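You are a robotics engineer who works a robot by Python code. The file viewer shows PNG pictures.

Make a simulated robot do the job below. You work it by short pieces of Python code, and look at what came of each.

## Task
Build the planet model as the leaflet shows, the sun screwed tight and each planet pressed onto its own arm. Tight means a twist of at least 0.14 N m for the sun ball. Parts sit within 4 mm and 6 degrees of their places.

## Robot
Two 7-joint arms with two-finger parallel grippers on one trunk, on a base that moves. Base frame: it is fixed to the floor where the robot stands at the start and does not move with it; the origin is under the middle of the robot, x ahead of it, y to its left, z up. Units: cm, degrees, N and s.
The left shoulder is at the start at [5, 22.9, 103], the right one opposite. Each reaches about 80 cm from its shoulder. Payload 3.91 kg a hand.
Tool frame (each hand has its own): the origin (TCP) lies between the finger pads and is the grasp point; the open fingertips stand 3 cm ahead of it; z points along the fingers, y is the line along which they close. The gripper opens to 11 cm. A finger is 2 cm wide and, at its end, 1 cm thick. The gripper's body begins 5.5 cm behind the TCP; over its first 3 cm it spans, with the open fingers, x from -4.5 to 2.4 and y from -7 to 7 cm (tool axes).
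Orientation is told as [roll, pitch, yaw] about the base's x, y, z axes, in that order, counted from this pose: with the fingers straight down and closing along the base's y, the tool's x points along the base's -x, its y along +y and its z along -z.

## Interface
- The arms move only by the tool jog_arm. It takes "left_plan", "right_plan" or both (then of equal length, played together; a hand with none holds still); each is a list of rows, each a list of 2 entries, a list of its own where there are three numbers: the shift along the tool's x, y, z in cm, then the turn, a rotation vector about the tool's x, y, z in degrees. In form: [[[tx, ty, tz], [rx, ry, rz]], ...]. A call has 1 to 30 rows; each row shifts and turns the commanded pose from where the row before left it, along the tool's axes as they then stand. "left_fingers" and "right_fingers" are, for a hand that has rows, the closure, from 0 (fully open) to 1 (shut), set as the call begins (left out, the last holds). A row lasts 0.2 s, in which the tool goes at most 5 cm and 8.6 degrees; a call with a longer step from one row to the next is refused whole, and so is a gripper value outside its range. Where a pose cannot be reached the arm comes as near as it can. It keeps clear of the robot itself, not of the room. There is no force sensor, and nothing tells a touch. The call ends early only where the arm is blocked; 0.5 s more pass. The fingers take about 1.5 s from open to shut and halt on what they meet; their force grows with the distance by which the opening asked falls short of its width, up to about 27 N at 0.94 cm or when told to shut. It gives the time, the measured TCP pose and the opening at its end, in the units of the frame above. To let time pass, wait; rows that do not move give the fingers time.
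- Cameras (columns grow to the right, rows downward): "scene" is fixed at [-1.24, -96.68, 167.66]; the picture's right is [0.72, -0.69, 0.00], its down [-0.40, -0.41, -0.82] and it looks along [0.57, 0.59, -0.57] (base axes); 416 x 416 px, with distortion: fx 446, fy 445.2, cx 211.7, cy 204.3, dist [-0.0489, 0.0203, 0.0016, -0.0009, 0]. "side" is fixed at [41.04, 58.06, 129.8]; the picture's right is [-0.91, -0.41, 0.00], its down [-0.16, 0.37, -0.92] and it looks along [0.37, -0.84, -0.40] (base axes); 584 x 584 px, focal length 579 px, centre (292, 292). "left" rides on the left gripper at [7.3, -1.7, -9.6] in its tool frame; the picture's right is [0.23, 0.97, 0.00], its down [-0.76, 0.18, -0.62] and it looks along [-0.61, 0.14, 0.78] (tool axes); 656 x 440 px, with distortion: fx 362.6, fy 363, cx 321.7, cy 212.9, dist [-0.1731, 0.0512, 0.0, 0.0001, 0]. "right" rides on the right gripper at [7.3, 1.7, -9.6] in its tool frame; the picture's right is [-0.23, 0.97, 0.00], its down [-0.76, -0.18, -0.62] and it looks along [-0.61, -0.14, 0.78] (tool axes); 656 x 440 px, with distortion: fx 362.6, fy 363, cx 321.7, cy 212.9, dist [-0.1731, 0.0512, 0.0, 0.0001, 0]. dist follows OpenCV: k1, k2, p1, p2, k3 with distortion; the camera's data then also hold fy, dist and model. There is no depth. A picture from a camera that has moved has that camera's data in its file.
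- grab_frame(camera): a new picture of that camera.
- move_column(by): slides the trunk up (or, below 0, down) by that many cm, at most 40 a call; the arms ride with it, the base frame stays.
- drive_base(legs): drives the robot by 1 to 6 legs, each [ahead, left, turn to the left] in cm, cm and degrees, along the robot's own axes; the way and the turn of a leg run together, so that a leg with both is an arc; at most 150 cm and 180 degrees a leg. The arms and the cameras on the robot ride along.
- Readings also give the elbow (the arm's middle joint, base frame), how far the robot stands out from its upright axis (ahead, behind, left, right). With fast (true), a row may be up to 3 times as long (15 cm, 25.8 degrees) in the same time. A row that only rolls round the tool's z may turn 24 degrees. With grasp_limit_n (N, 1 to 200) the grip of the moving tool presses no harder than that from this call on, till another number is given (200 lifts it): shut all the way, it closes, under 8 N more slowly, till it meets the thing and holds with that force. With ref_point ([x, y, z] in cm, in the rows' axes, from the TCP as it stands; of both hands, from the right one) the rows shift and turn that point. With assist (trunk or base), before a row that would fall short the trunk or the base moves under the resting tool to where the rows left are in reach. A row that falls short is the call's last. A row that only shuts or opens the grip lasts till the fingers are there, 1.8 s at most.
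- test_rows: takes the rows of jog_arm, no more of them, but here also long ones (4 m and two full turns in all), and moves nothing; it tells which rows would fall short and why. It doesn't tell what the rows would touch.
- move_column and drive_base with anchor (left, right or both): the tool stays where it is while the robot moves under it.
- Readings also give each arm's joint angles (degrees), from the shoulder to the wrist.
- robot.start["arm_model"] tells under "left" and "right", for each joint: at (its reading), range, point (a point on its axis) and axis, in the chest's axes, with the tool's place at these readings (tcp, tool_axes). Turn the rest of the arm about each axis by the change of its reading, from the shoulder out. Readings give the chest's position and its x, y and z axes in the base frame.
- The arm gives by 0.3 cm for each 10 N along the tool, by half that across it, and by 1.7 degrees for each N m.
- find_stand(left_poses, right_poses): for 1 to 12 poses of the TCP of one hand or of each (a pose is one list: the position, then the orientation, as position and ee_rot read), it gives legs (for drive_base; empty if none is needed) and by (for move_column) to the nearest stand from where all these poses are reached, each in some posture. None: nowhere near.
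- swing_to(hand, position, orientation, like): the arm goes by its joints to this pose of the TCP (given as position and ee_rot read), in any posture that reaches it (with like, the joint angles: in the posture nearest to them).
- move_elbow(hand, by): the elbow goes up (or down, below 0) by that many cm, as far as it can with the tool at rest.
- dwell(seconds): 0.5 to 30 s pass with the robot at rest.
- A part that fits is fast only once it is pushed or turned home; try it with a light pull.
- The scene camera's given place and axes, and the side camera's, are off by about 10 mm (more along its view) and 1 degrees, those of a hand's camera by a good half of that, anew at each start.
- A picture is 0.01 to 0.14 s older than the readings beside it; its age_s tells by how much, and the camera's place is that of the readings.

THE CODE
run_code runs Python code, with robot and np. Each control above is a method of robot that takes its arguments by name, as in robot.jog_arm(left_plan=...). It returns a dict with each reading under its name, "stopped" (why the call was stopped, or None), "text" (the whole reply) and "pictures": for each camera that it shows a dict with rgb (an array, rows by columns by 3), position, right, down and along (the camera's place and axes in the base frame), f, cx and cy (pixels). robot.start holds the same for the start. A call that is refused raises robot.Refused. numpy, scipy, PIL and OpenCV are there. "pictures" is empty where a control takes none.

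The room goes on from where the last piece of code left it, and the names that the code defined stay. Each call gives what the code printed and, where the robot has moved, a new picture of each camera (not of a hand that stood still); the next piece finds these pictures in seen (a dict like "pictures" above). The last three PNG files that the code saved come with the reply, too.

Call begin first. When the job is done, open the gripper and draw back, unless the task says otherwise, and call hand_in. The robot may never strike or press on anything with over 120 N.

Request:
begin()

```text
The code runs in /workdir/runs/start0.
time_s: 0.0
left_position: [35.09, -3.12, 107.53]
left_ee_rot: [-0.1, 0.0, -0.1]
left_opening: 11.0
left_joint angles: [111.6, 6.6, -70.2, 89.1, -67.2, 111.0, -89.3]
left_elbow: [33.52, 24.76, 115.05]
right_position: [31.54, -37.35, 101.89]
right_ee_rot: [0.0, -0.1, -0.1]
right_opening: 11.0
right_joint angles: [7.3, 113.4, 14.6, 117.2, 121.0, -97.6, 30.9]
right_elbow: [5.64, -51.24, 116.11]
trunk travel left (down, up): [-25.0, 25.3]
robot x, y, heading: [-0.09, 0.07, -0.0]
stands out: [40.7, 29.5, 30.6, 58.4]
chest position: [-0.01, -0.07, 102.95]
chest axes: [[1.0, 0.0, 0.0], [0.0, 1.0, 0.0], [0.0, 0.0, 1.0]]
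at 0 s; pictures: scene, right, left, side
```

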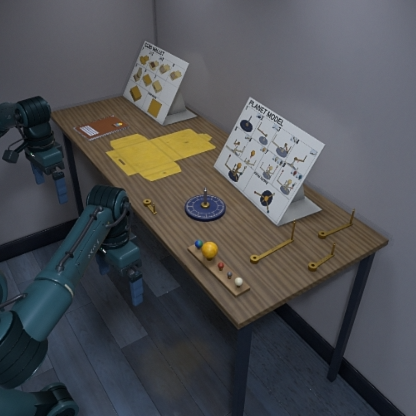

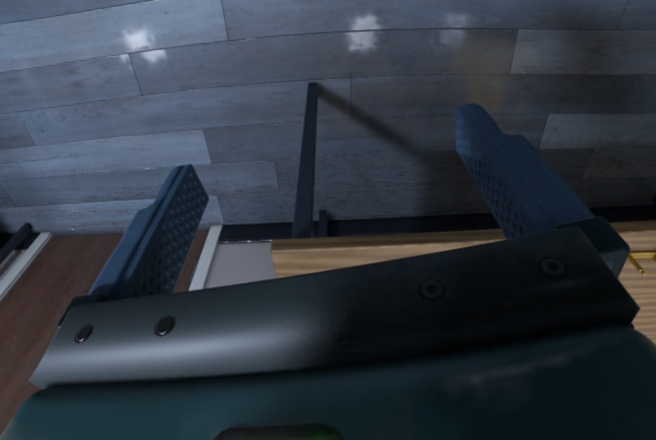

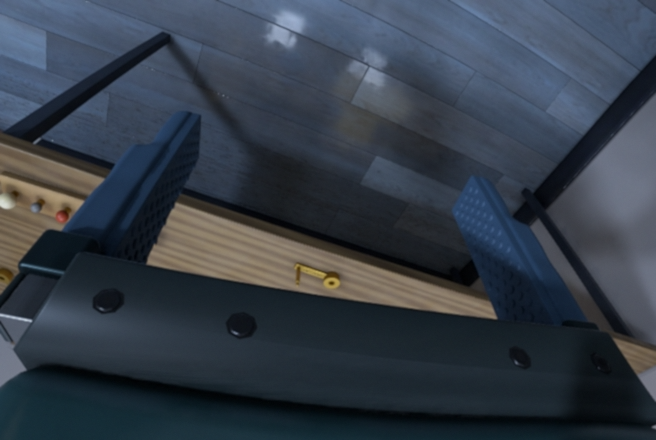

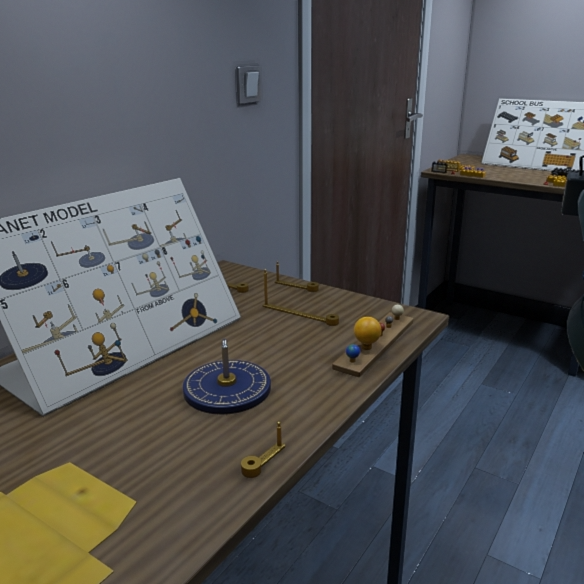

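```python
import numpy as np, cv2, json
from PIL import Image
s=robot.start
print(s.keys())
for k,v in s.items():
    if k not in('pictures','text'): print(k, v)
for k,p in s['pictures'].items():
    print(k,{a:b for a,b in p.items() if a!='rgb'})
def save(name,rgb,box=None,sc=1):
    im=Image.fromarray(np.asarray(rgb).astype(np.uint8))
    if box: im=im.crop(box)
    im=im.resize((int(im.width*sc),int(im.height*sc)),Image.LANCZOS)
    im.save(name)
save('a.png',s['pictures']['side']['rgb'],(0,170,260,420),5)
save('b.png',s['pictures']['scene']['rgb'],(130,80,400,330),4)
save('c.png',s['pictures']['side']['rgb'],(170,240,450,490),4)
```

```text
dict_keys(['stopped', 'text', 'time_s', 'left_position', 'left_ee_rot', 'left_opening', 'left_joint angles', 'left_elbow', 'right_position', 'right_ee_rot', 'right_opening', 'right_joint angles', 'right_elbow', 'trunk travel left (down, up)', 'robot x, y, heading', 'stands out', 'chest position', 'chest axes', 'pictures', 'arm_model'])
stopped None
time_s 0.0
left_position [35.09, -3.12, 107.53]
left_ee_rot [-0.1, 0.0, -0.1]
left_opening 11.0
left_joint angles [111.6, 6.6, -70.2, 89.1, -67.2, 111.0, -89.3]
left_elbow [33.52, 24.76, 115.05]
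right_position [31.54, -37.35, 101.89]
right_ee_rot [0.0, -0.1, -0.1]
right_opening 11.0
right_joint angles [7.3, 113.4, 14.6, 117.2, 121.0, -97.6, 30.9]
right_elbow [5.64, -51.24, 116.11]
trunk travel left (down, up) [-25.0, 25.3]
robot x, y, heading [-0.09, 0.07, -0.0]
stands out [40.7, 29.5, 30.6, 58.4]
chest position [-0.01, -0.07, 102.95]
chest axes [[1.0, 0.0, 0.0], [0.0, 1.0, 0.0], [0.0, 0.0, 1.0]]
arm_model {'left': {'at': [111.63, 6.56, -70.25, 89.15, -67.24, 111.05, -89.32], 'range': [[-66.0, 170.0], [-23.0, 147.0], [-147.0, 147.0], [2.0, 144.0], [-164.0, 164.0], [-115.0, 115.0], [-172.0, 172.0]], 'point': [[5.0, 16.46, 0.0], [5.0, 22.9, 0.0], [13.59, 23.96, 3.41], [33.58, 24.57, 12.06], [35.32, 15.87, 16.23], [35.1, -3.17, 23.56], [35.1, -3.17, 18.06]], 'axis': [[0.0, -1.0, 0.0], [-0.3686, 0.0, 0.9296], [-0.9235, -0.1142, -0.3662], [0.3828, -0.3357, -0.8607], [0.0109, 0.9332, -0.3592], [0.9999, -0.0117, -0.0001], [0.0001, 0.0001, 1.0]], 'slides': [False, False, False, False, False, False, False], 'tcp': [35.1, -3.17, 4.56], 'tool_axes': [[-1.0, -0.0002, 0.0001], [-0.0002, 1.0, -0.0001], [-0.0001, -0.0001, -1.0]]}, 'right': {'at': [7.27, 113.4, 14.55, 117.21, 121.03, -97.6, 30.86], 'range': [[-66.0, 170.0], [-23.0, 147.0], [-147.0, 147.0], [2.0, 144.0], [-164.0, 164.0], [-115.0, 115.0], [-172.0, 172.0]], 'point': [[5.0, -16.46, 0.0], [5.0, -22.9, 0.0], [4.53, -31.44, 3.66], [5.3, -51.15, 12.91], [14.24, -47.81, 15.21], [31.59, -37.44, 17.9], [31.59, -37.44, 12.4]], 'axis': [[0.0, -1.0, 0.0], [-0.992, 0.0, -0.1265], [-0.0502, -0.9178, 0.3939], [-0.3617, 0.3844, 0.8494], [0.8509, 0.5084, 0.1322], [0.5129, -0.8585, 0.0], [0.0, 0.0, -1.0]], 'slides': [False, False, False, False, False, False, False], 'tcp': [31.59, -37.44, -1.1], 'tool_axes': [[-1.0, 0.0, 0.0], [0.0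, 1.0, 0.0], [0.0, 0.0, -1.0]]}}
scene {'position': array([ -1.24, -96.68, 167.66]), 'right': array([ 0.7195, -0.6945,  0.    ]), 'down': array([-0.398 , -0.4123, -0.8195]), 'along': array([ 0.5692,  0.5897, -0.573 ]), 'f': 446.0, 'cx': 211.7, 'cy': 204.3, 'fy': 445.2, 'dist': array([-0.0489,  0.0203,  0.0016, -0.0009,  0.    ]), 'model': 'radial', 'age_s': 0.03}
right {'position': array([ 24.39, -35.6 , 111.52]), 'right': array([2.271e-01, 9.738e-01, 3.000e-04]), 'down': array([ 0.7606, -0.1776,  0.6245]), 'along': array([ 0.6082, -0.1416, -0.7811]), 'f': 362.6, 'cx': 321.7, 'cy': 212.9, 'fy': 363.0, 'dist': array([-1.731e-01,  5.120e-02,  0.000e+00,  1.000e-04,  0.000e+00]), 'model': 'radial', 'age_s': 0.023}
left {'position': array([ 27.86,  -4.89, 117.11]), 'right': array([-2.273e-01,  9.738e-01,  2.000e-04]), 'down': array([0.7616, 0.1777, 0.6232]), 'along': array([ 0.6068,  0.1419, -0.782 ]), 'f': 362.6, 'cx': 321.7, 'cy': 212.9, 'fy': 363.0, 'dist': array([-1.731e-01,  5.120e-02,  0.000e+00,  1.000e-04,  0.000e+00]), 'model': 'radial', 'age_s': 0.04}
side {'position': array([ 41.04,  58.06, 129.8 ]), 'right': array([-0.913, -0.408,  0.   ]), 'down': array([-0.1632,  0.3652, -0.9165]), 'along': array([ 0.374 , -0.8367, -0.4   ]), 'f': 579.1, 'cx': 292.0, 'cy': 292.0, 'age_s': 0.037}
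at 0 s; pictures: a.png, b.png, c.png
```

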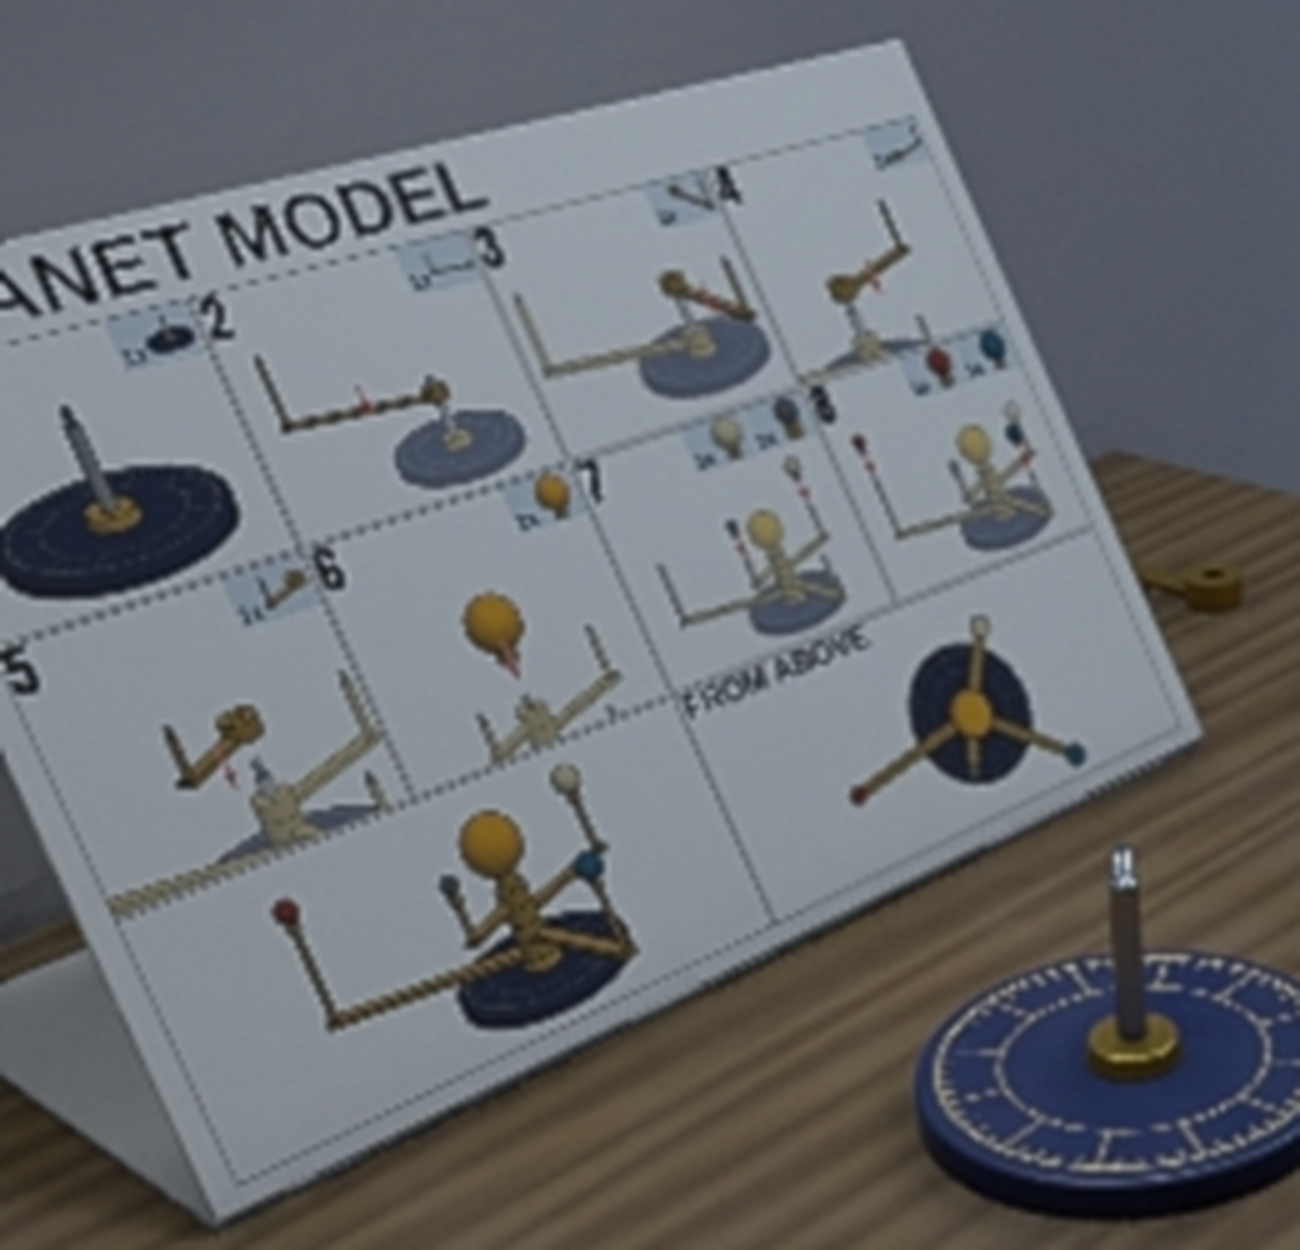

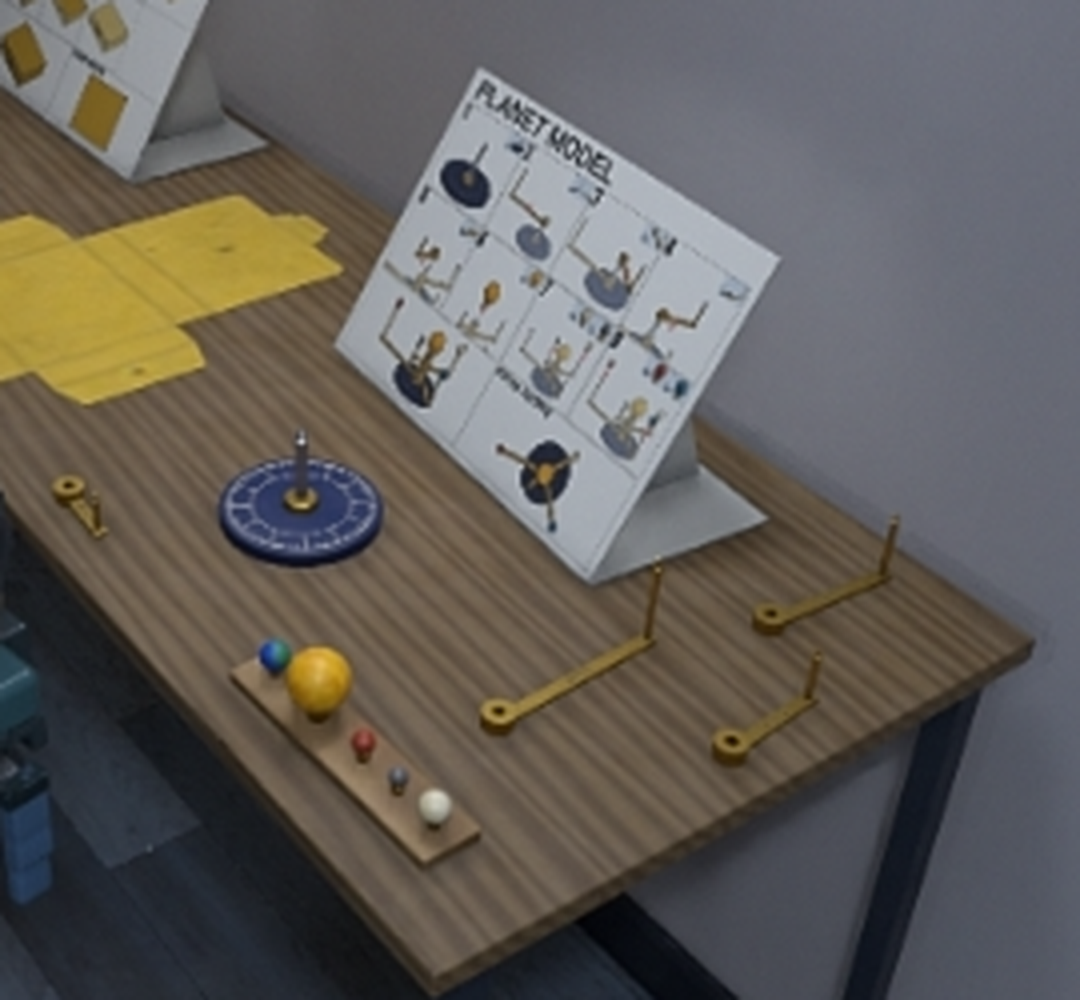

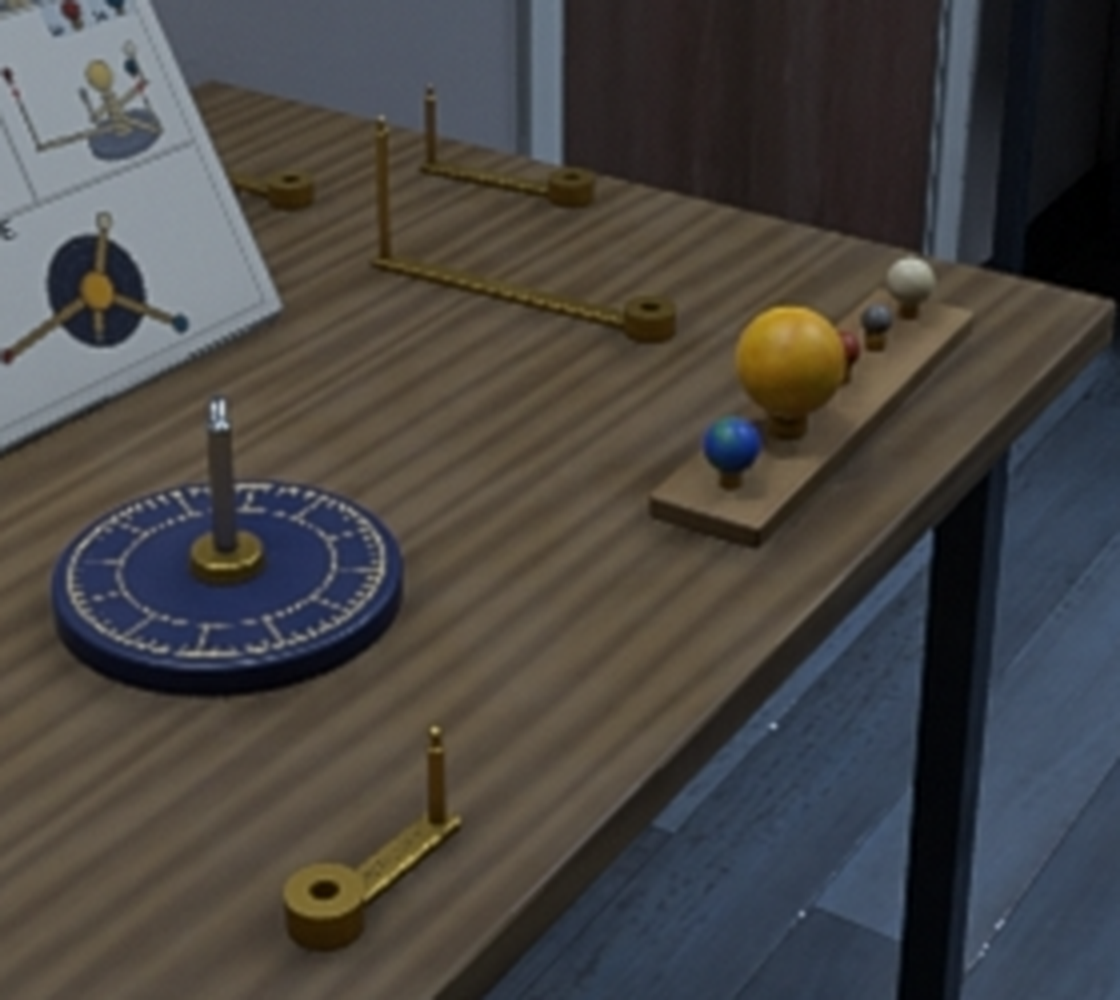

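```python
from scipy.spatial.transform import Rotation as Rot
from scipy.optimize import least_squares
def camK(p):
    K=np.array([[p['f'],0,p['cx']],[0,p.get('fy',p['f']),p['cy']],[0,0,1.]])
    d=np.array(p.get('dist',np.zeros(5)),float)
    return K,d
def camR(p): return np.array([p['right'],p['down'],p['along']],float).T
def ray(p,uv):
    K,d=camK(p)
    n=cv2.undistortPointsIter(np.array([[uv]],float),K,d,None,None,(cv2.TERM_CRITERIA_COUNT|cv2.TERM_CRITERIA_EPS,100,1e-10))[0,0]
    v=camR(p)@np.array([n[0],n[1],1.]); return np.array(p['position'],float),v/np.linalg.norm(v)
def proj(p,X):
    K,d=camK(p); X=np.atleast_2d(np.array(X,float))
    c=(X-p['position'])@camR(p)
    uv,_=cv2.projectPoints(c,np.zeros(3),np.zeros(3),K,d)
    return uv[:,0] if len(X)>1 else uv[0,0]
def tri(obs):
    A=np.zeros((3,3));b=np.zeros(3);rs=[ray(p,uv) for p,uv in obs]
    for o,v in rs:
        M=np.eye(3)-np.outer(v,v);A+=M;b+=M@o
    X=np.linalg.solve(A,b)
    return X,[round(float(np.linalg.norm(np.cross(X-o,v))),2) for o,v in rs]
def onz(p,uv,z):
    o,v=ray(p,uv); return o+v*(z-o[2])/v[2]
np.set_printoptions(precision=2,suppress=True,linewidth=150)
S0=s['pictures']
def sc(u,v): return (130+u/4-0.375,80+v/4-0.375)
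def sd(u,v): return (170+u/4-0.375,240+v/4-0.375)
pts={'post top':((301,434),(218,400)),'collar':((301,498),(227,548)),'sun':((320,679),(791,360)),'earth':((274,656),(731,445)),'venus':((434,805),(910,279)),'merc':((398,776),(877,319)),'mars':((362,742),(846,347)),
'hubL':((498,711),(650,306)),'pinL':((659,564),(381,118)),'hub2':((730,741),(571,177)),'pin2':((817,652),(431,87)),'hub3':((769,614),(290,180)),'hub1':((68,485),(323,890)),'pin1':((95,493),(435,728)),'corner':((437,972),(1112,300)),'farcorner':((1035,640),(215,82)),'leaflet':((591,582),(283,310))}
for k,(a,b) in pts.items():
    print(k,*tri([(S0['scene'],sc(*a)),(S0['side'],sd(*b))]))
```

```text
post top [81.59 -7.54 88.84] [0.18, 0.18]
collar [81.53 -7.49 82.47] [0.21, 0.21]
sun [ 65.12 -27.01  84.71] [0.08, 0.08]
earth [ 65.8 -21.5  83.2] [0.01, 0.01]
venus [ 63.18 -40.12  83.11] [0.07, 0.07]
merc [ 63.71 -36.25  82.69] [0.02, 0.02]
mars [ 64.09 -32.37  82.98] [0.01, 0.01]
hubL [ 74.6  -35.72  81.45] [0.02, 0.02]
pinL [ 89.78 -37.76  87.91] [0.0, 0.0]
hub2 [ 84.17 -49.21  81.31] [0.02, 0.02]
pin2 [ 92.91 -50.03  84.9 ] [0.04, 0.04]
hub3 [ 98.06 -42.86  81.31] [0.16, 0.16]
hub1 [69.12  8.06 82.1 ] [0.14, 0.14]
pin1 [67.91  2.43 84.71] [0.1, 0.1]
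corner [ 54.95 -48.26  80.07] [0.04, 0.04]
farcorner [111.92 -58.3   79.72] [0.3, 0.3]
leaflet [ 91.74 -30.22  80.58] [0.37, 0.37]
at 0 s; pictures: none, as the robot has not moved
```

```python
R0=np.diag([-1.,1,-1])
def rpy2R(e): return Rot.from_euler('xyz',e,degrees=True).as_matrix()@R0
def R2rpy(R): return Rot.from_matrix(R@R0.T).as_euler('xyz',degrees=True)
last=dict(robot.start)
def upd(r):
    global last
    for k,v in r.items():
        if k!='pictures': last[k]=v
    if r.get('stopped'): print('STOPPED:',r['stopped'])
    return r
def pose(h): return np.array(last[h+'_position'],float),rpy2R(last[h+'_ee_rot'])
def st():
    for h in('left','right'):
        print(h,last[h+'_position'],last[h+'_ee_rot'],'open',last[h+'_opening'],'q',last[h+'_joint angles'],'elb',last[h+'_elbow'])
    print('t',last['time_s'],'base',last['robot x, y, heading'],'chest',last['chest position'],last['trunk travel left (down, up)'],last['stands out'])
def mkrows(p0,Ra,p1,Rb,step=4.0,ang=7.0,n=None):
    rv=Rot.from_matrix(Ra.T@Rb).as_rotvec()
    if n is None: n=max(1,int(np.ceil(max(np.linalg.norm(p1-p0)/step,np.degrees(np.linalg.norm(rv))/ang))))
    rows=[];R=Ra.copy();dR=Rot.from_rotvec(rv/n).as_matrix()
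    for i in range(n):
        rows.append([[float(x) for x in R.T@((p1-p0)/n)],[float(x) for x in np.degrees(rv/n)]]);R=R@dR
    return rows
r=robot.grab_frame(camera='left'); print(r.keys()); print(r['text'])
p,R=pose('left')
r=robot.test_rows(left_plan=mkrows(p,R,np.array([60,-5,110.]),rpy2R([0,-70,0]),n=5)); print(r['text']); print(r.keys())
print(robot.find_stand(right_poses=[[98,-43,84,0,0,0],[81.5,-7.5,95,0,0,0],[63,-40,84,0,0,0]],left_poses=[[69,8,84,0,0,0],[81.5,-7.5,95,0,0,0]])['text'])
print([m for m in dir(robot) if not m.startswith('_')])
import time
```

```text
dict_keys(['stopped', 'text', 'taken', 'pictures'])
taken
every row is in reach
dict_keys(['stopped', 'text', 'every row is in reach', 'pictures'])
legs: [[37.5, -7.5, 0.0]]
by: 0.0
['Refused', 'start']
at 0 s; pictures: scene, side
```

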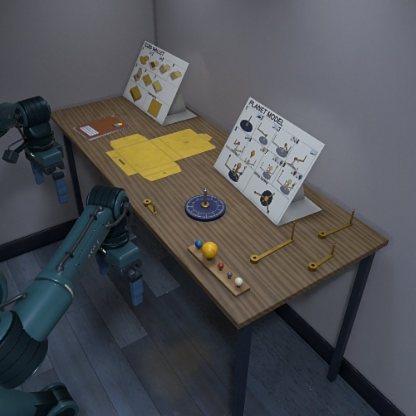

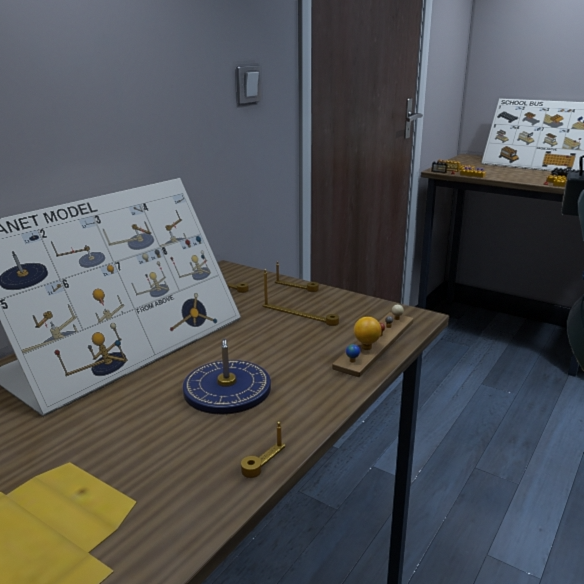

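```python
AM=robot.start['arm_model']
def chest(): return np.array(last['chest position'],float),np.array(last['chest axes'],float).T
def fk(h,q,ch=None,pts=False):
    m=AM[h];R=np.eye(3);t=np.zeros(3);P=[];A=[]
    for i in range(7):
        a=np.array(m['axis'][i]);a=a/np.linalg.norm(a);c=np.array(m['point'][i])
        P.append(R@c+t);A.append(R@a)
        Ri=Rot.from_rotvec(a*np.radians(q[i]-m['at'][i])).as_matrix()
        t=R@(c-Ri@c)+t;R=R@Ri
    p=R@np.array(m['tcp'])+t;Rt=R@np.array(m['tool_axes']).T
    cp,cR=ch if ch is not None else chest()
    if pts: return cR@p+cp,cR@Rt,np.array(P)@cR.T+cp,np.array(A)@cR.T
    return cR@p+cp,cR@Rt
def ik(h,p,R,q0,ch=None,it=150,w=0.1):
    lim=np.array(AM[h]['range']);q=np.array(q0,float);mid=lim.mean(1);hw=(lim[:,1]-lim[:,0])/2
    for k in range(it):
        pp,RR,P,A=fk(h,q,ch,True)
        e=np.r_[(p-pp)/20,Rot.from_matrix(R@RR.T).as_rotvec()]
        J=np.vstack([np.cross(A,pp-P).T/20,A.T])
        Ji=J.T@np.linalg.inv(J@J.T+1e-3*np.eye(6))
        g=-((q-mid)/hw)**5*w*(k<it-15)
        dq=Ji@e+(np.eye(7)-Ji@J)@g
        dq*=min(1,0.3/(np.abs(dq).max()+1e-9))
        q=np.clip(q+np.degrees(dq),lim[:,0]+1,lim[:,1]-1)
    return q,np.linalg.norm(e[:3])*20,np.degrees(np.linalg.norm(e[3:]))
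def iks(h,p,R,ch=None,n=12,show=True):
    lim=np.array(AM[h]['range']);rng=np.random.default_rng(0);out=[]
    for k in range(n):
        q0=last[h+'_joint angles'] if k==0 else rng.uniform(lim[:,0]*.7,lim[:,1]*.7)
        q,e1,e2=ik(h,np.array(p,float),R,q0,ch,it=70)
        if e1<0.1 and e2<0.5:
            mg=np.minimum(q-lim[:,0],lim[:,1]-q).min()
            if all(np.abs(q-o[0]).max()>30 for o in out): out.append((q,mg,fk(h,q,ch,True)[2][3]))
    if show:
        for o in out: print('  ',np.round(o[0]),round(o[1]),'elbow',np.round(o[2]))
    return out
for h in('left','right'): print(fk(h,last[h+'_joint angles'])[0],last[h+'_position'])
ch=(np.array([30,-12,113.]),np.eye(3))
t=time.time()
for h,p,e in [('right',[81.5,-7.5,90],[0,0,0]),('right',[81.5,-7.5,90],[0,0,90]),('right',[98,-43,83],[0,0,0]),('left',[81.5,-7.5,90],[0,0,0]),('left',[70,-7,100],[0,-30,0])]:
    print(h,p,e);iks(h,p,rpy2R(e),ch)
print(time.time()-t)
```

```text
[ 35.11  -3.24 107.53] [35.09, -3.12, 107.53]
[ 31.59 -37.51 101.89] [31.54, -37.35, 101.89]
right [81.5, -7.5, 90] [0, 0, 0]
   [  60.  -10.  -44.   63.   36. -112.   49.] 3 elbow [ 62. -28.  99.]
   [  88.    0.  -96.   63.  -89.   84. -117.] 23 elbow [ 66. -33. 112.]
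right [81.5, -7.5, 90] [0, 0, 90]
   [  59.  -11.  -42.   63.   33. -113.  -43.] 2 elbow [ 62. -28.  99.]
   [  79.   -0.  -79.   63. -105.   94.  151.] 21 elbow [ 65. -33. 107.]
   [ 77.  -0. -76.  63.  72. -96. -29.] 19 elbow [ 65. -33. 106.]
right [98, -43, 83] [0, 0, 0]
left [81.5, -7.5, 90] [0, 0, 0]
   [  90.   16.  -98.   77.  -88.   83. -119.] 32 elbow [ 65.  18. 113.]
left [70, -7, 100] [0, -30, 0]
   [ 111.   25. -102.  126. -106.   82.  -77.] 18 elbow [ 62.  22. 123.]
3.3652453422546387
at 0 s; pictures: none, as the robot has not moved
```

```python
upd(robot.move_column(by=5)); r=upd(robot.drive_base(legs=[[27,-10,0]])); print(r['text']); print(r['pictures'].keys())
```

```text
time_s: 3.5
left_position: [61.87, -13.34, 112.63]
left_ee_rot: [0.0, 0.0, -0.2]
left_opening: 11.0
left_joint angles: [111.6, 6.5, -70.2, 89.1, -67.3, 111.0, -89.3]
left_elbow: [60.43, 14.56, 119.78]
right_position: [58.18, -47.8, 106.78]
right_ee_rot: [0.0, 0.0, -0.3]
right_opening: 11.0
right_joint angles: [7.3, 113.3, 14.5, 117.3, 120.9, -97.6, 30.9]
right_elbow: [31.53, -61.12, 121.24]
trunk travel left (down, up): [-30.0, 20.3]
robot x, y, heading: [26.73, -9.97, -0.3]
stands out: [40.7, 29.5, 30.6, 58.4]
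chest position: [26.68, -10.11, 107.92]
chest axes: [[1.0, -0.004, -0.0002], [0.004, 1.0, 0.0001], [0.0002, -0.0001, 1.0]]
dict_keys([])
at 4 s; pictures: scene, right, left, side
```

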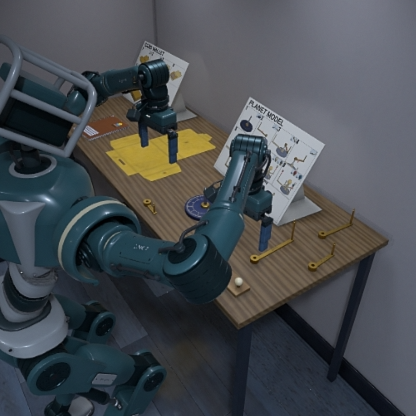

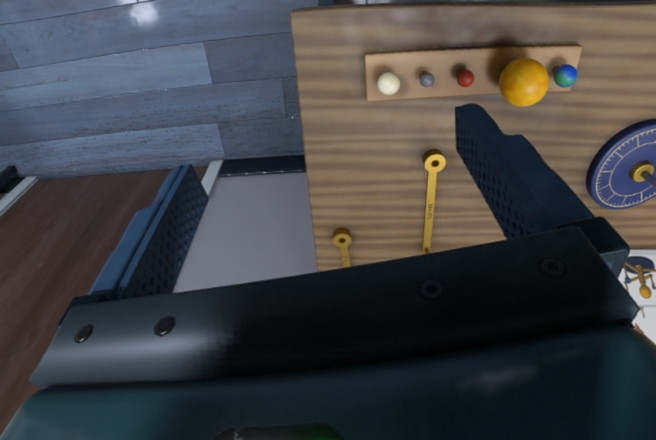

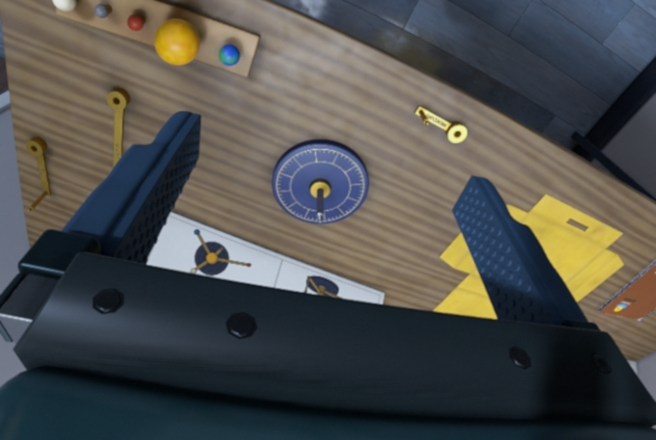

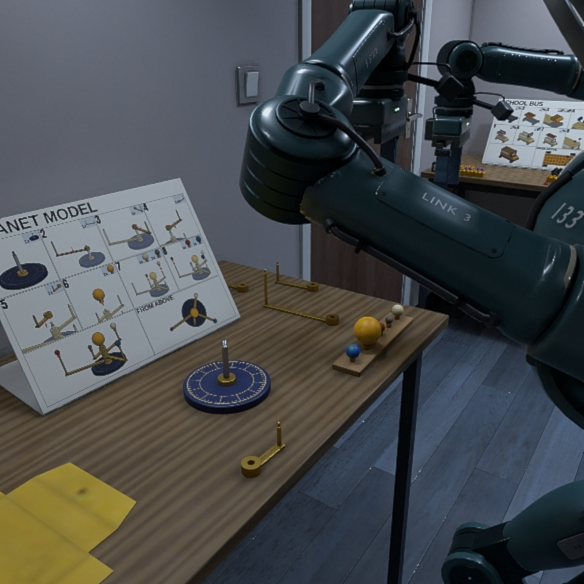

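```python
def sa(u,v): return (u/5-0.4,170+v/5-0.4)
BL,_=tri([(S0['scene'],sc(335,348)),(S0['side'],sa(218,1225))]);TR,_=tri([(S0['scene'],sc(779,259)),(S0['side'],sa(900,42))]);BR,_=tri([(S0['scene'],sc(591,582)),(S0['side'],sa(1203,737))])
print(BL,BR,TR,np.linalg.norm(BL-BR),np.linalg.norm(TR-BR))
nrm=np.cross(BR-BL,TR-BR);nrm/=np.linalg.norm(nrm);print(nrm)
CAMP={'left':np.array([7.3,-1.7,-9.6]),'right':np.array([7.3,1.7,-9.6])}
CAMR={}
for h in('left','right'):
    R=rpy2R(robot.start[h+'_ee_rot']);pp=np.array(robot.start[h+'_position'])
    print(R.T@(S0[h]['position']-pp),R.T@camR(S0[h]))
    R=rpy2R(last[h+'_ee_rot']);pp=np.array(last[h+'_position'])
    print(R.T@(seen[h]['position']-pp),R.T@camR(seen[h]))
    CAMR[h]=R.T@camR(seen[h])
print(seen['left'].keys())
```

```text
[101.98   9.71  81.07] [ 91.77 -30.22  80.59] [106.07 -34.13 105.71] 41.21819332110982 29.167482189073098
[-0.84  0.21  0.51]
[ 7.23 -1.8  -9.58] [[ 0.23 -0.76 -0.61]
 [ 0.97  0.18  0.14]
 [-0.   -0.62  0.78]]
[ 7.23 -1.84 -9.43] [[ 0.23 -0.76 -0.61]
 [ 0.97  0.18  0.14]
 [-0.   -0.62  0.78]]
[ 7.14  1.74 -9.64] [[-0.23 -0.76 -0.61]
 [ 0.97 -0.18 -0.14]
 [ 0.   -0.62  0.78]]
[ 7.22  2.   -9.68] [[-0.23 -0.76 -0.61]
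 [ 0.97 -0.18 -0.14]
 [ 0.   -0.62  0.78]]
dict_keys(['position', 'right', 'down', 'along', 'f', 'cx', 'cy', 'fy', 'dist', 'model', 'age_s', 'rgb'])
at 4 s; pictures: none, as the robot has not moved
```

```python
CMD={}
def goto(h,p,R=None,step=4.0,ang=7.0,fing=None,quiet=False,usecmd=False,**kw):
    p0,Ra=pose(h)
    if usecmd and h in CMD: p0,Ra=CMD[h]
    p=np.array(p,float)
    if R is None: R=Ra
    elif np.ndim(R)==1: R=rpy2R(R)
    rows=mkrows(p0,Ra,p,R,step,ang)
    while rows:
        a={h+'_plan':rows[:30]};rows=rows[30:]
        if fing is not None: a[h+'_fingers']=fing
        r=upd(robot.jog_arm(**a,**kw))
        if r['stopped']: print(r['text']);break
    CMD[h]=(p,R)
    if not quiet: print(h,last[h+'_position'],last[h+'_ee_rot'],'open',last[h+'_opening'],'q',last[h+'_joint angles'])
    return r
LOG=[]
def snap(h,tag=''):
    p=robot.grab_frame(camera=h)['pictures'][h]
    p=dict(p);p['cam']=h;p['tag']=tag
    if h in('left','right'):
        p['tp'],p['tR']=pose(h);p['q']=list(last[h+'_joint angles']);p['ch']=chest();p['open']=last[h+'_opening']
    LOG.append(p);p['id']=len(LOG)-1
    return p
def lookpose(h,target,dist,e,uv=(328,130)):
    R=rpy2R(e) if np.ndim(e)==1 else e
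    n=np.array([(uv[0]-321.7)/362.6,(uv[1]-212.9)/363,1]);n/=np.linalg.norm(n)
    d=R@CAMR[h]@n
    c=np.array(target,float)-d*dist
    return c-R@CAMP[h],R
p,R=lookpose('left',(BL+TR)/2,32,[0,-35,-24]);print(p)
iks('left',p,R)
print(robot.test_rows(left_plan=mkrows(*pose('left'),p,R))['text'])
```

```text
[ 88.61  -7.53 105.69]
   [ 106.   18.  -90.   74.  -96.   70. -145.] 27 elbow [ 61.  20. 116.]
   [ 83.  10. -50.  74.  52. -92.  25.] 23 elbow [ 62.  17. 105.]
every row is in reach
at 4 s; pictures: scene, side
```

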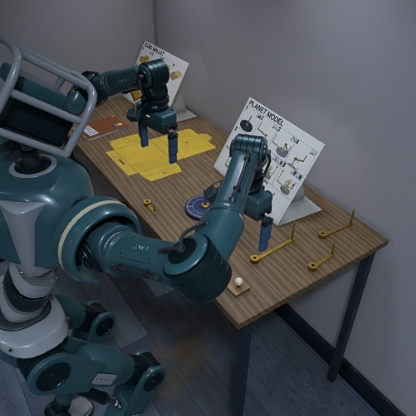

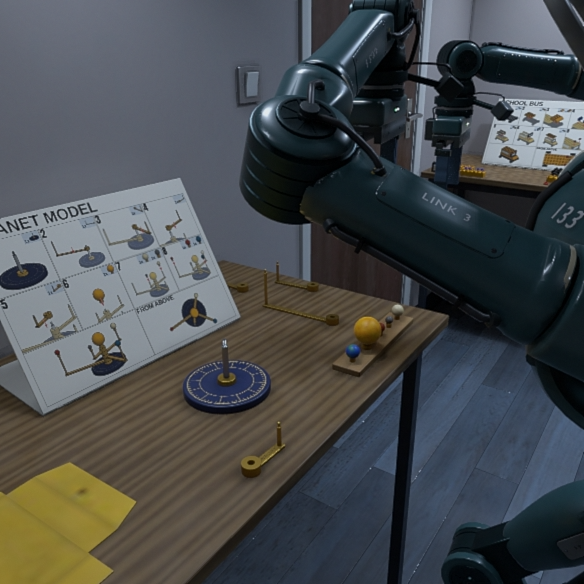

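```python
snap('left','start2');snap('right','start2')
goto('left',p,R)
a=snap('left','leaf');save('a.png',a['rgb'][::-1,::-1],(100,150,560,440),3)
```

```text
left [88.77, -7.54, 105.65] [-0.1, -35.0, -24.0] open 11.0 q [104.6, 18.3, -88.2, 73.5, -97.4, 70.5, -145.8]
at 6 s; pictures: scene, left, side, a.png
```

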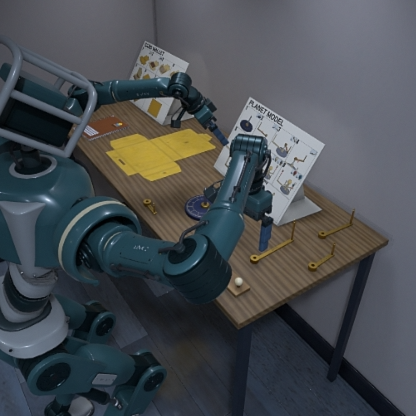

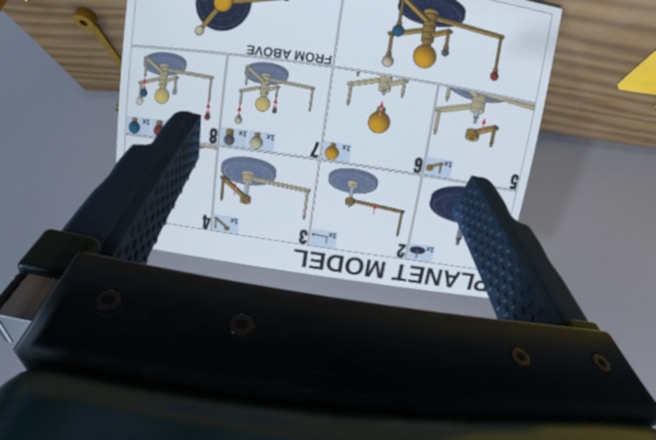

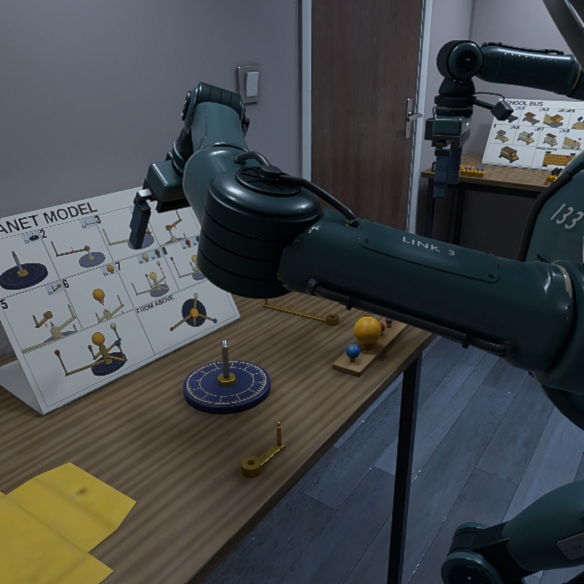

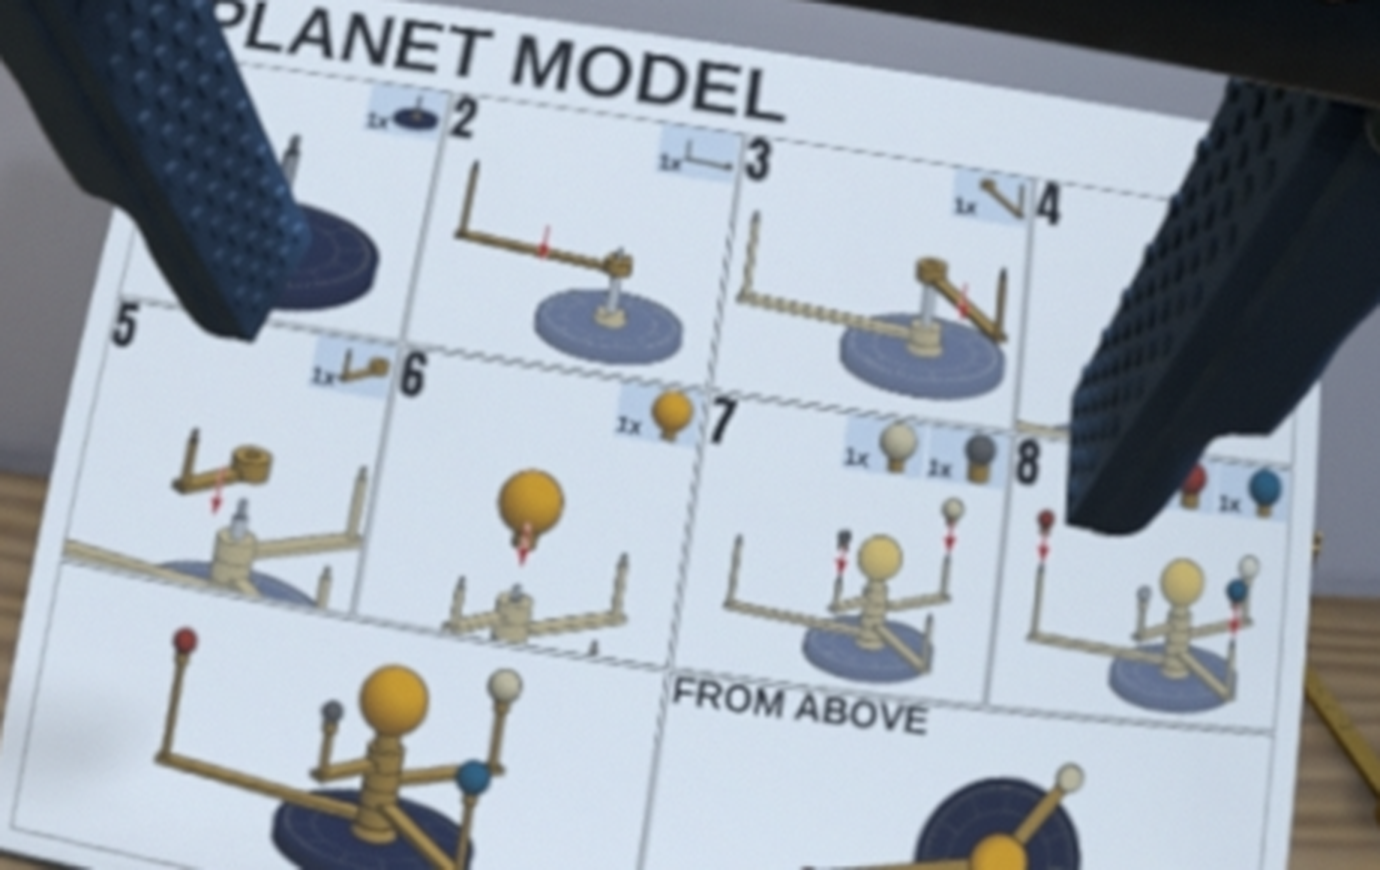

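```python
ex=(BR-BL)/np.linalg.norm(BR-BL);ey=np.cross(nrm,ex)
def rectify(a,O,ex,ey,w,hh,ppc):
    xs=np.arange(int(w*ppc))/ppc;ys=hh-np.arange(int(hh*ppc))/ppc
    X=O+xs[None,:,None]*ex+ys[:,None,None]*ey
    uv=proj(a,X.reshape(-1,3)).reshape(len(ys),len(xs),2).astype(np.float32)
    return cv2.remap(np.ascontiguousarray(a['rgb']).astype(np.uint8),uv[...,0],uv[...,1],cv2.INTER_CUBIC)
tg=BL+ex*30+ey*7
p,R=lookpose('left',tg,24,[0,-25,-24],uv=(328,140));print(p,(p-BL)@nrm)
goto('left',p,R)
a=snap('left','leaf2');save('a.png',rectify(a,BL,ex,ey,42,30,28))
```

```text
[ 90.25 -18.18  96.03] 11.613176477152876
left [90.13, -17.96, 96.04] [0.3, -24.9, -24.1] open 11.0 q [96.6, -6.7, -91.5, 43.7, -95.7, 71.0, -151.7]
at 7 s; pictures: scene, left, side, a.png
```

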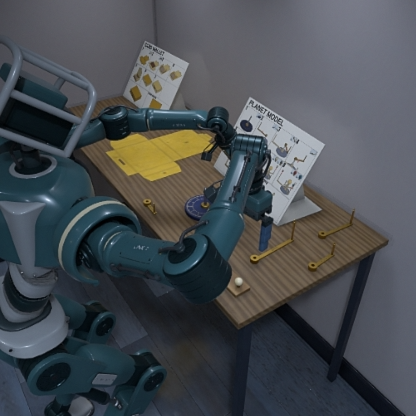

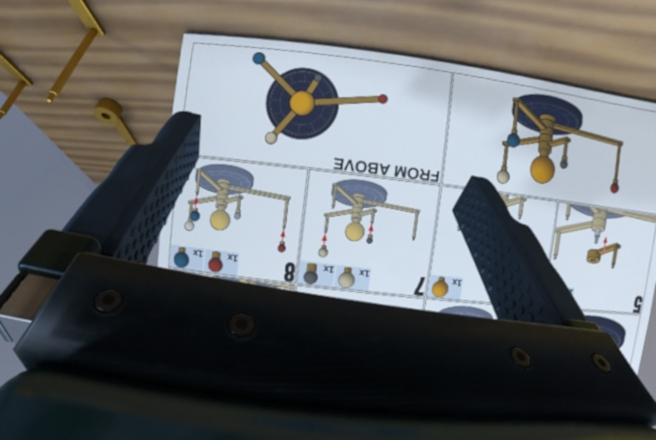

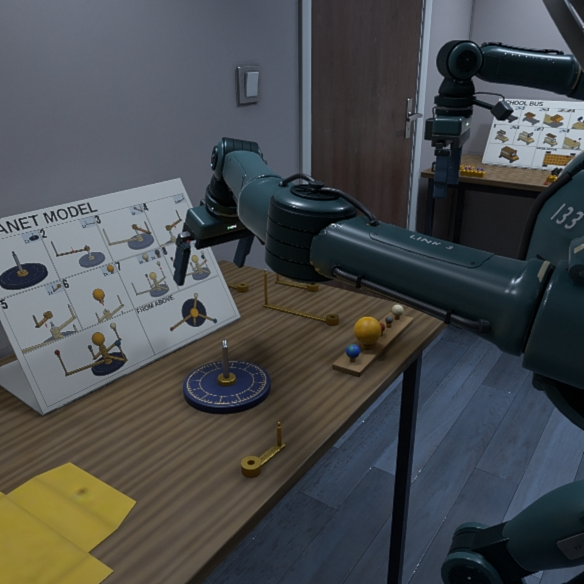

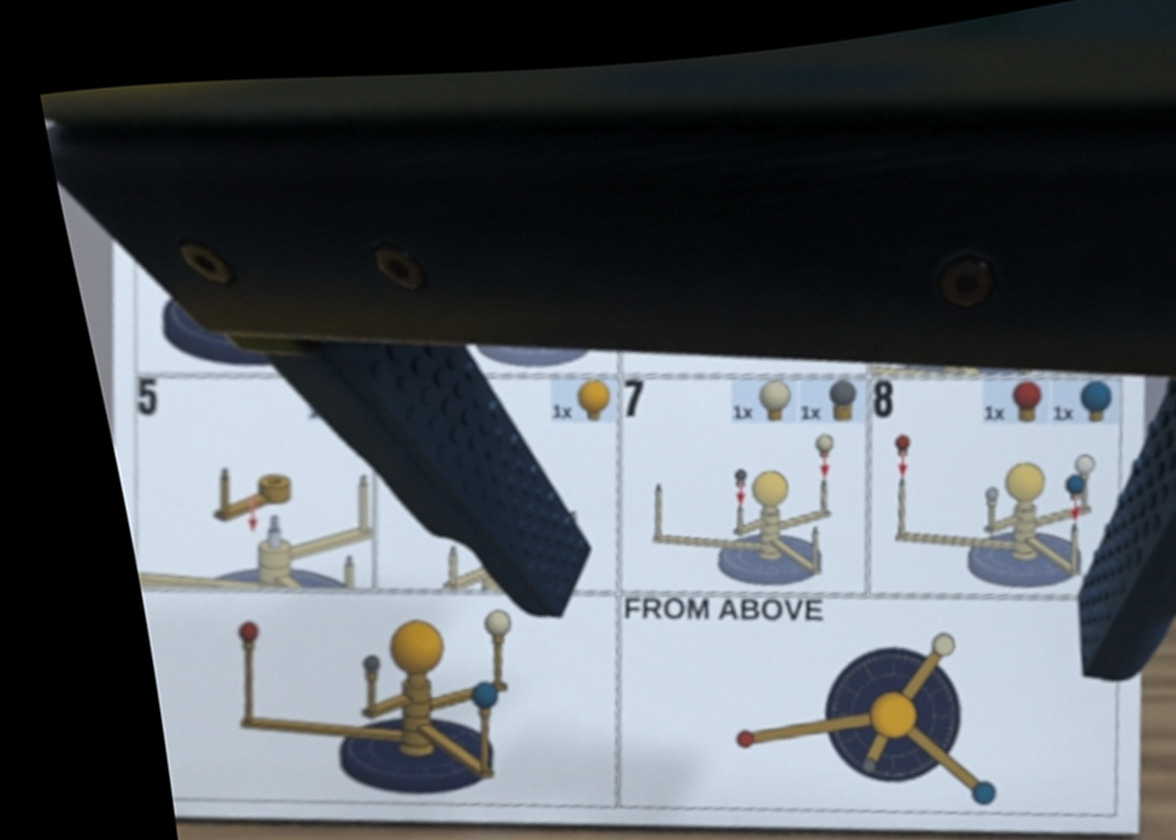

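```python
def montage(ims,name,cols=2,sc=1):
    ims=[np.asarray(i).astype(np.uint8) for i in ims]
    H=max(i.shape[0] for i in ims);W=max(i.shape[1] for i in ims);rows=(len(ims)+cols-1)//cols
    M=np.zeros((rows*H,cols*W,3),np.uint8)
    for k,i in enumerate(ims): M[k//cols*H:k//cols*H+i.shape[0],k%cols*W:k%cols*W+i.shape[1]]=i
    save(name,M,None,sc)
B=np.array([81.5,-7.5,82.])
goto('left',[80,-8,104],[0,-10,-24])
V=[]
for tg,d,e in [(B+[0,0,1],26,[0,0,-24]),(B+[-3,3,0],27,[0,15,-60]),([69,5,81],22,[0,10,-60]),([70,2,81],28,[0,20,0]),([72,-14,82],30,[0,20,30]),([72,-16,82],30,[0,0,-30])]:
    p,R=lookpose('left',tg,d,e);print(p)
    print(ik('left',p,R,last['left_joint angles']))
```

```text
left [80.0, -8.21, 104.07] [0.0, -10.3, -24.1] open 11.0 q [105.9, 13.9, -86.5, 73.8, -83.3, 93.1, -142.9]
[77.74 -7.25 96.84]
(array([ 104.24,   13.78,  -97.03,   75.58,  -75.73,   90.05, -142.82]), np.float64(1.4648213755271163e-14), np.float64(1.9726208076013904e-14))
[77.27 -5.2  97.26]
(array([  97.86,    8.04,  -88.08,   66.1 ,  -84.44,  110.88, -171.  ]), np.float64(0.0029080314245261266), np.float64(10.381823204098))
[68.24  4.64 91.4 ]
(array([ 101.26,   35.75,  -99.92,  106.67,  -80.44,   94.12, -170.06]), np.float64(1.4458497151625688e-14), np.float64(2.7666260249190092e-14))
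[71.24  0.47 97.2 ]
(array([ 107.11,   25.76, -102.42,   83.98,  -57.48,   98.04, -122.91]), np.float64(1.9178279303923407e-14), np.float64(9.748688186795023e-15))
[ 73.81 -14.99 100.18]
(array([105.83,   3.49, -97.08,  61.59, -53.23,  92.93, -91.41]), np.float64(7.105427357601002e-15), np.float64(2.7570263576852362e-14))
[ 66.61 -14.93  99.45]
(array([ 111.27,    7.24,  -95.27,   90.94,  -68.93,   87.36, -127.54]), np.float64(1.6758116906701668e-14), np.float64(8.252043657163547e-15))
at 8 s; pictures: scene, left, side
```

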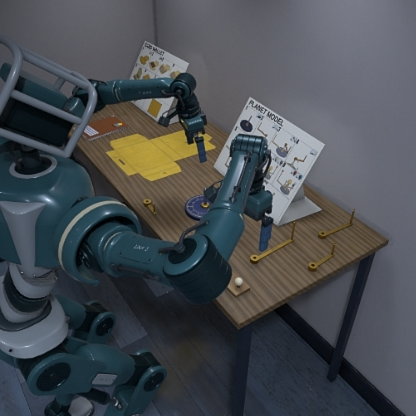

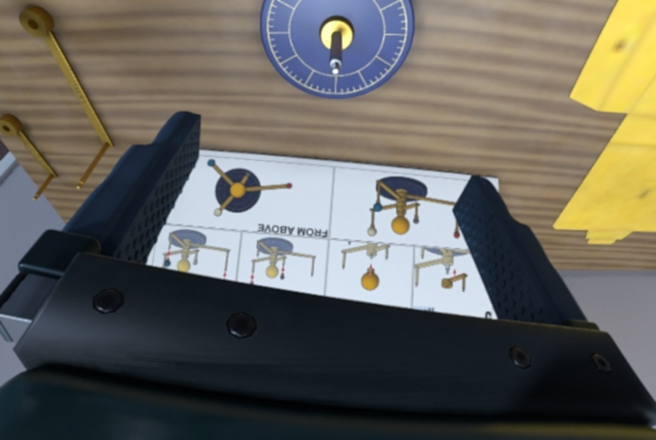

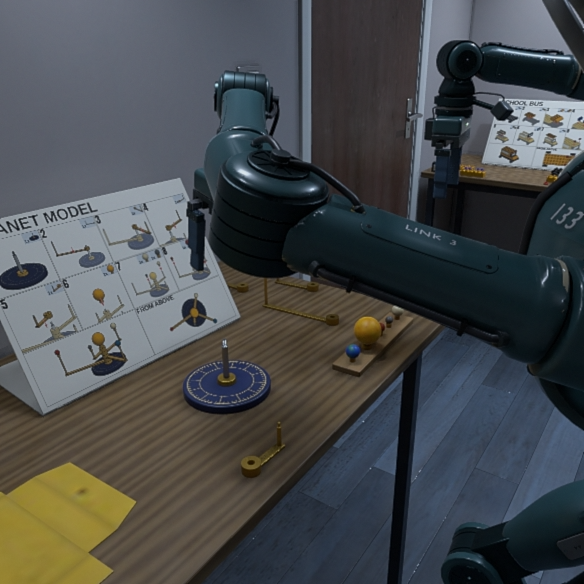

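```python
snap('left','cal')
ims=[]
for tg,d,e in [(B+[0,0,1],26,[0,0,-24]),([69,5,81],23,[0,10,-45]),([72,0,81],29,[0,20,0]),([73,-14,82],30,[0,20,30]),([72,-16,82],30,[0,0,-30]),([73,-14,82],36,[0,10,75])]:
    p,R=lookpose('left',tg,d,e)
    goto('left',p,R);a=snap('left','cal');ims.append(a['rgb'][:300]);print(a['id'])
montage(ims,'a.png',2,1.2)
```

```text
left [77.61, -7.24, 96.73] [-0.3, 0.3, -23.9] open 11.0 q [99.3, 14.0, -89.6, 75.6, -81.4, 94.8, -141.7]
5
left [68.05, 4.56, 92.51] [0.1, 9.8, -45.3] open 11.0 q [96.7, 36.7, -92.6, 105.7, -80.4, 98.9, -155.8]
6
left [73.24, -1.82, 97.9] [0.0, 20.4, 0.3] open 11.0 q [100.3, 20.4, -91.8, 75.1, -64.0, 105.5, -121.6]
7
left [74.88, -14.91, 100.13] [0.2, 19.7, 29.8] open 11.0 q [102.1, 2.2, -91.2, 57.7, -59.6, 97.0, -91.8]
8
left [66.48, -14.89, 99.37] [-0.2, -0.1, -29.9] open 11.0 q [105.7, 7.5, -89.2, 91.3, -74.4, 92.3, -125.4]
9
left [74.5, -18.14, 106.07] [-0.3, 10.1, 75.2] open 11.0 q [113.0, 0.2, -93.5, 62.8, -61.5, 89.7, -40.8]
10
at 20 s; pictures: scene, left, side, a.png
```

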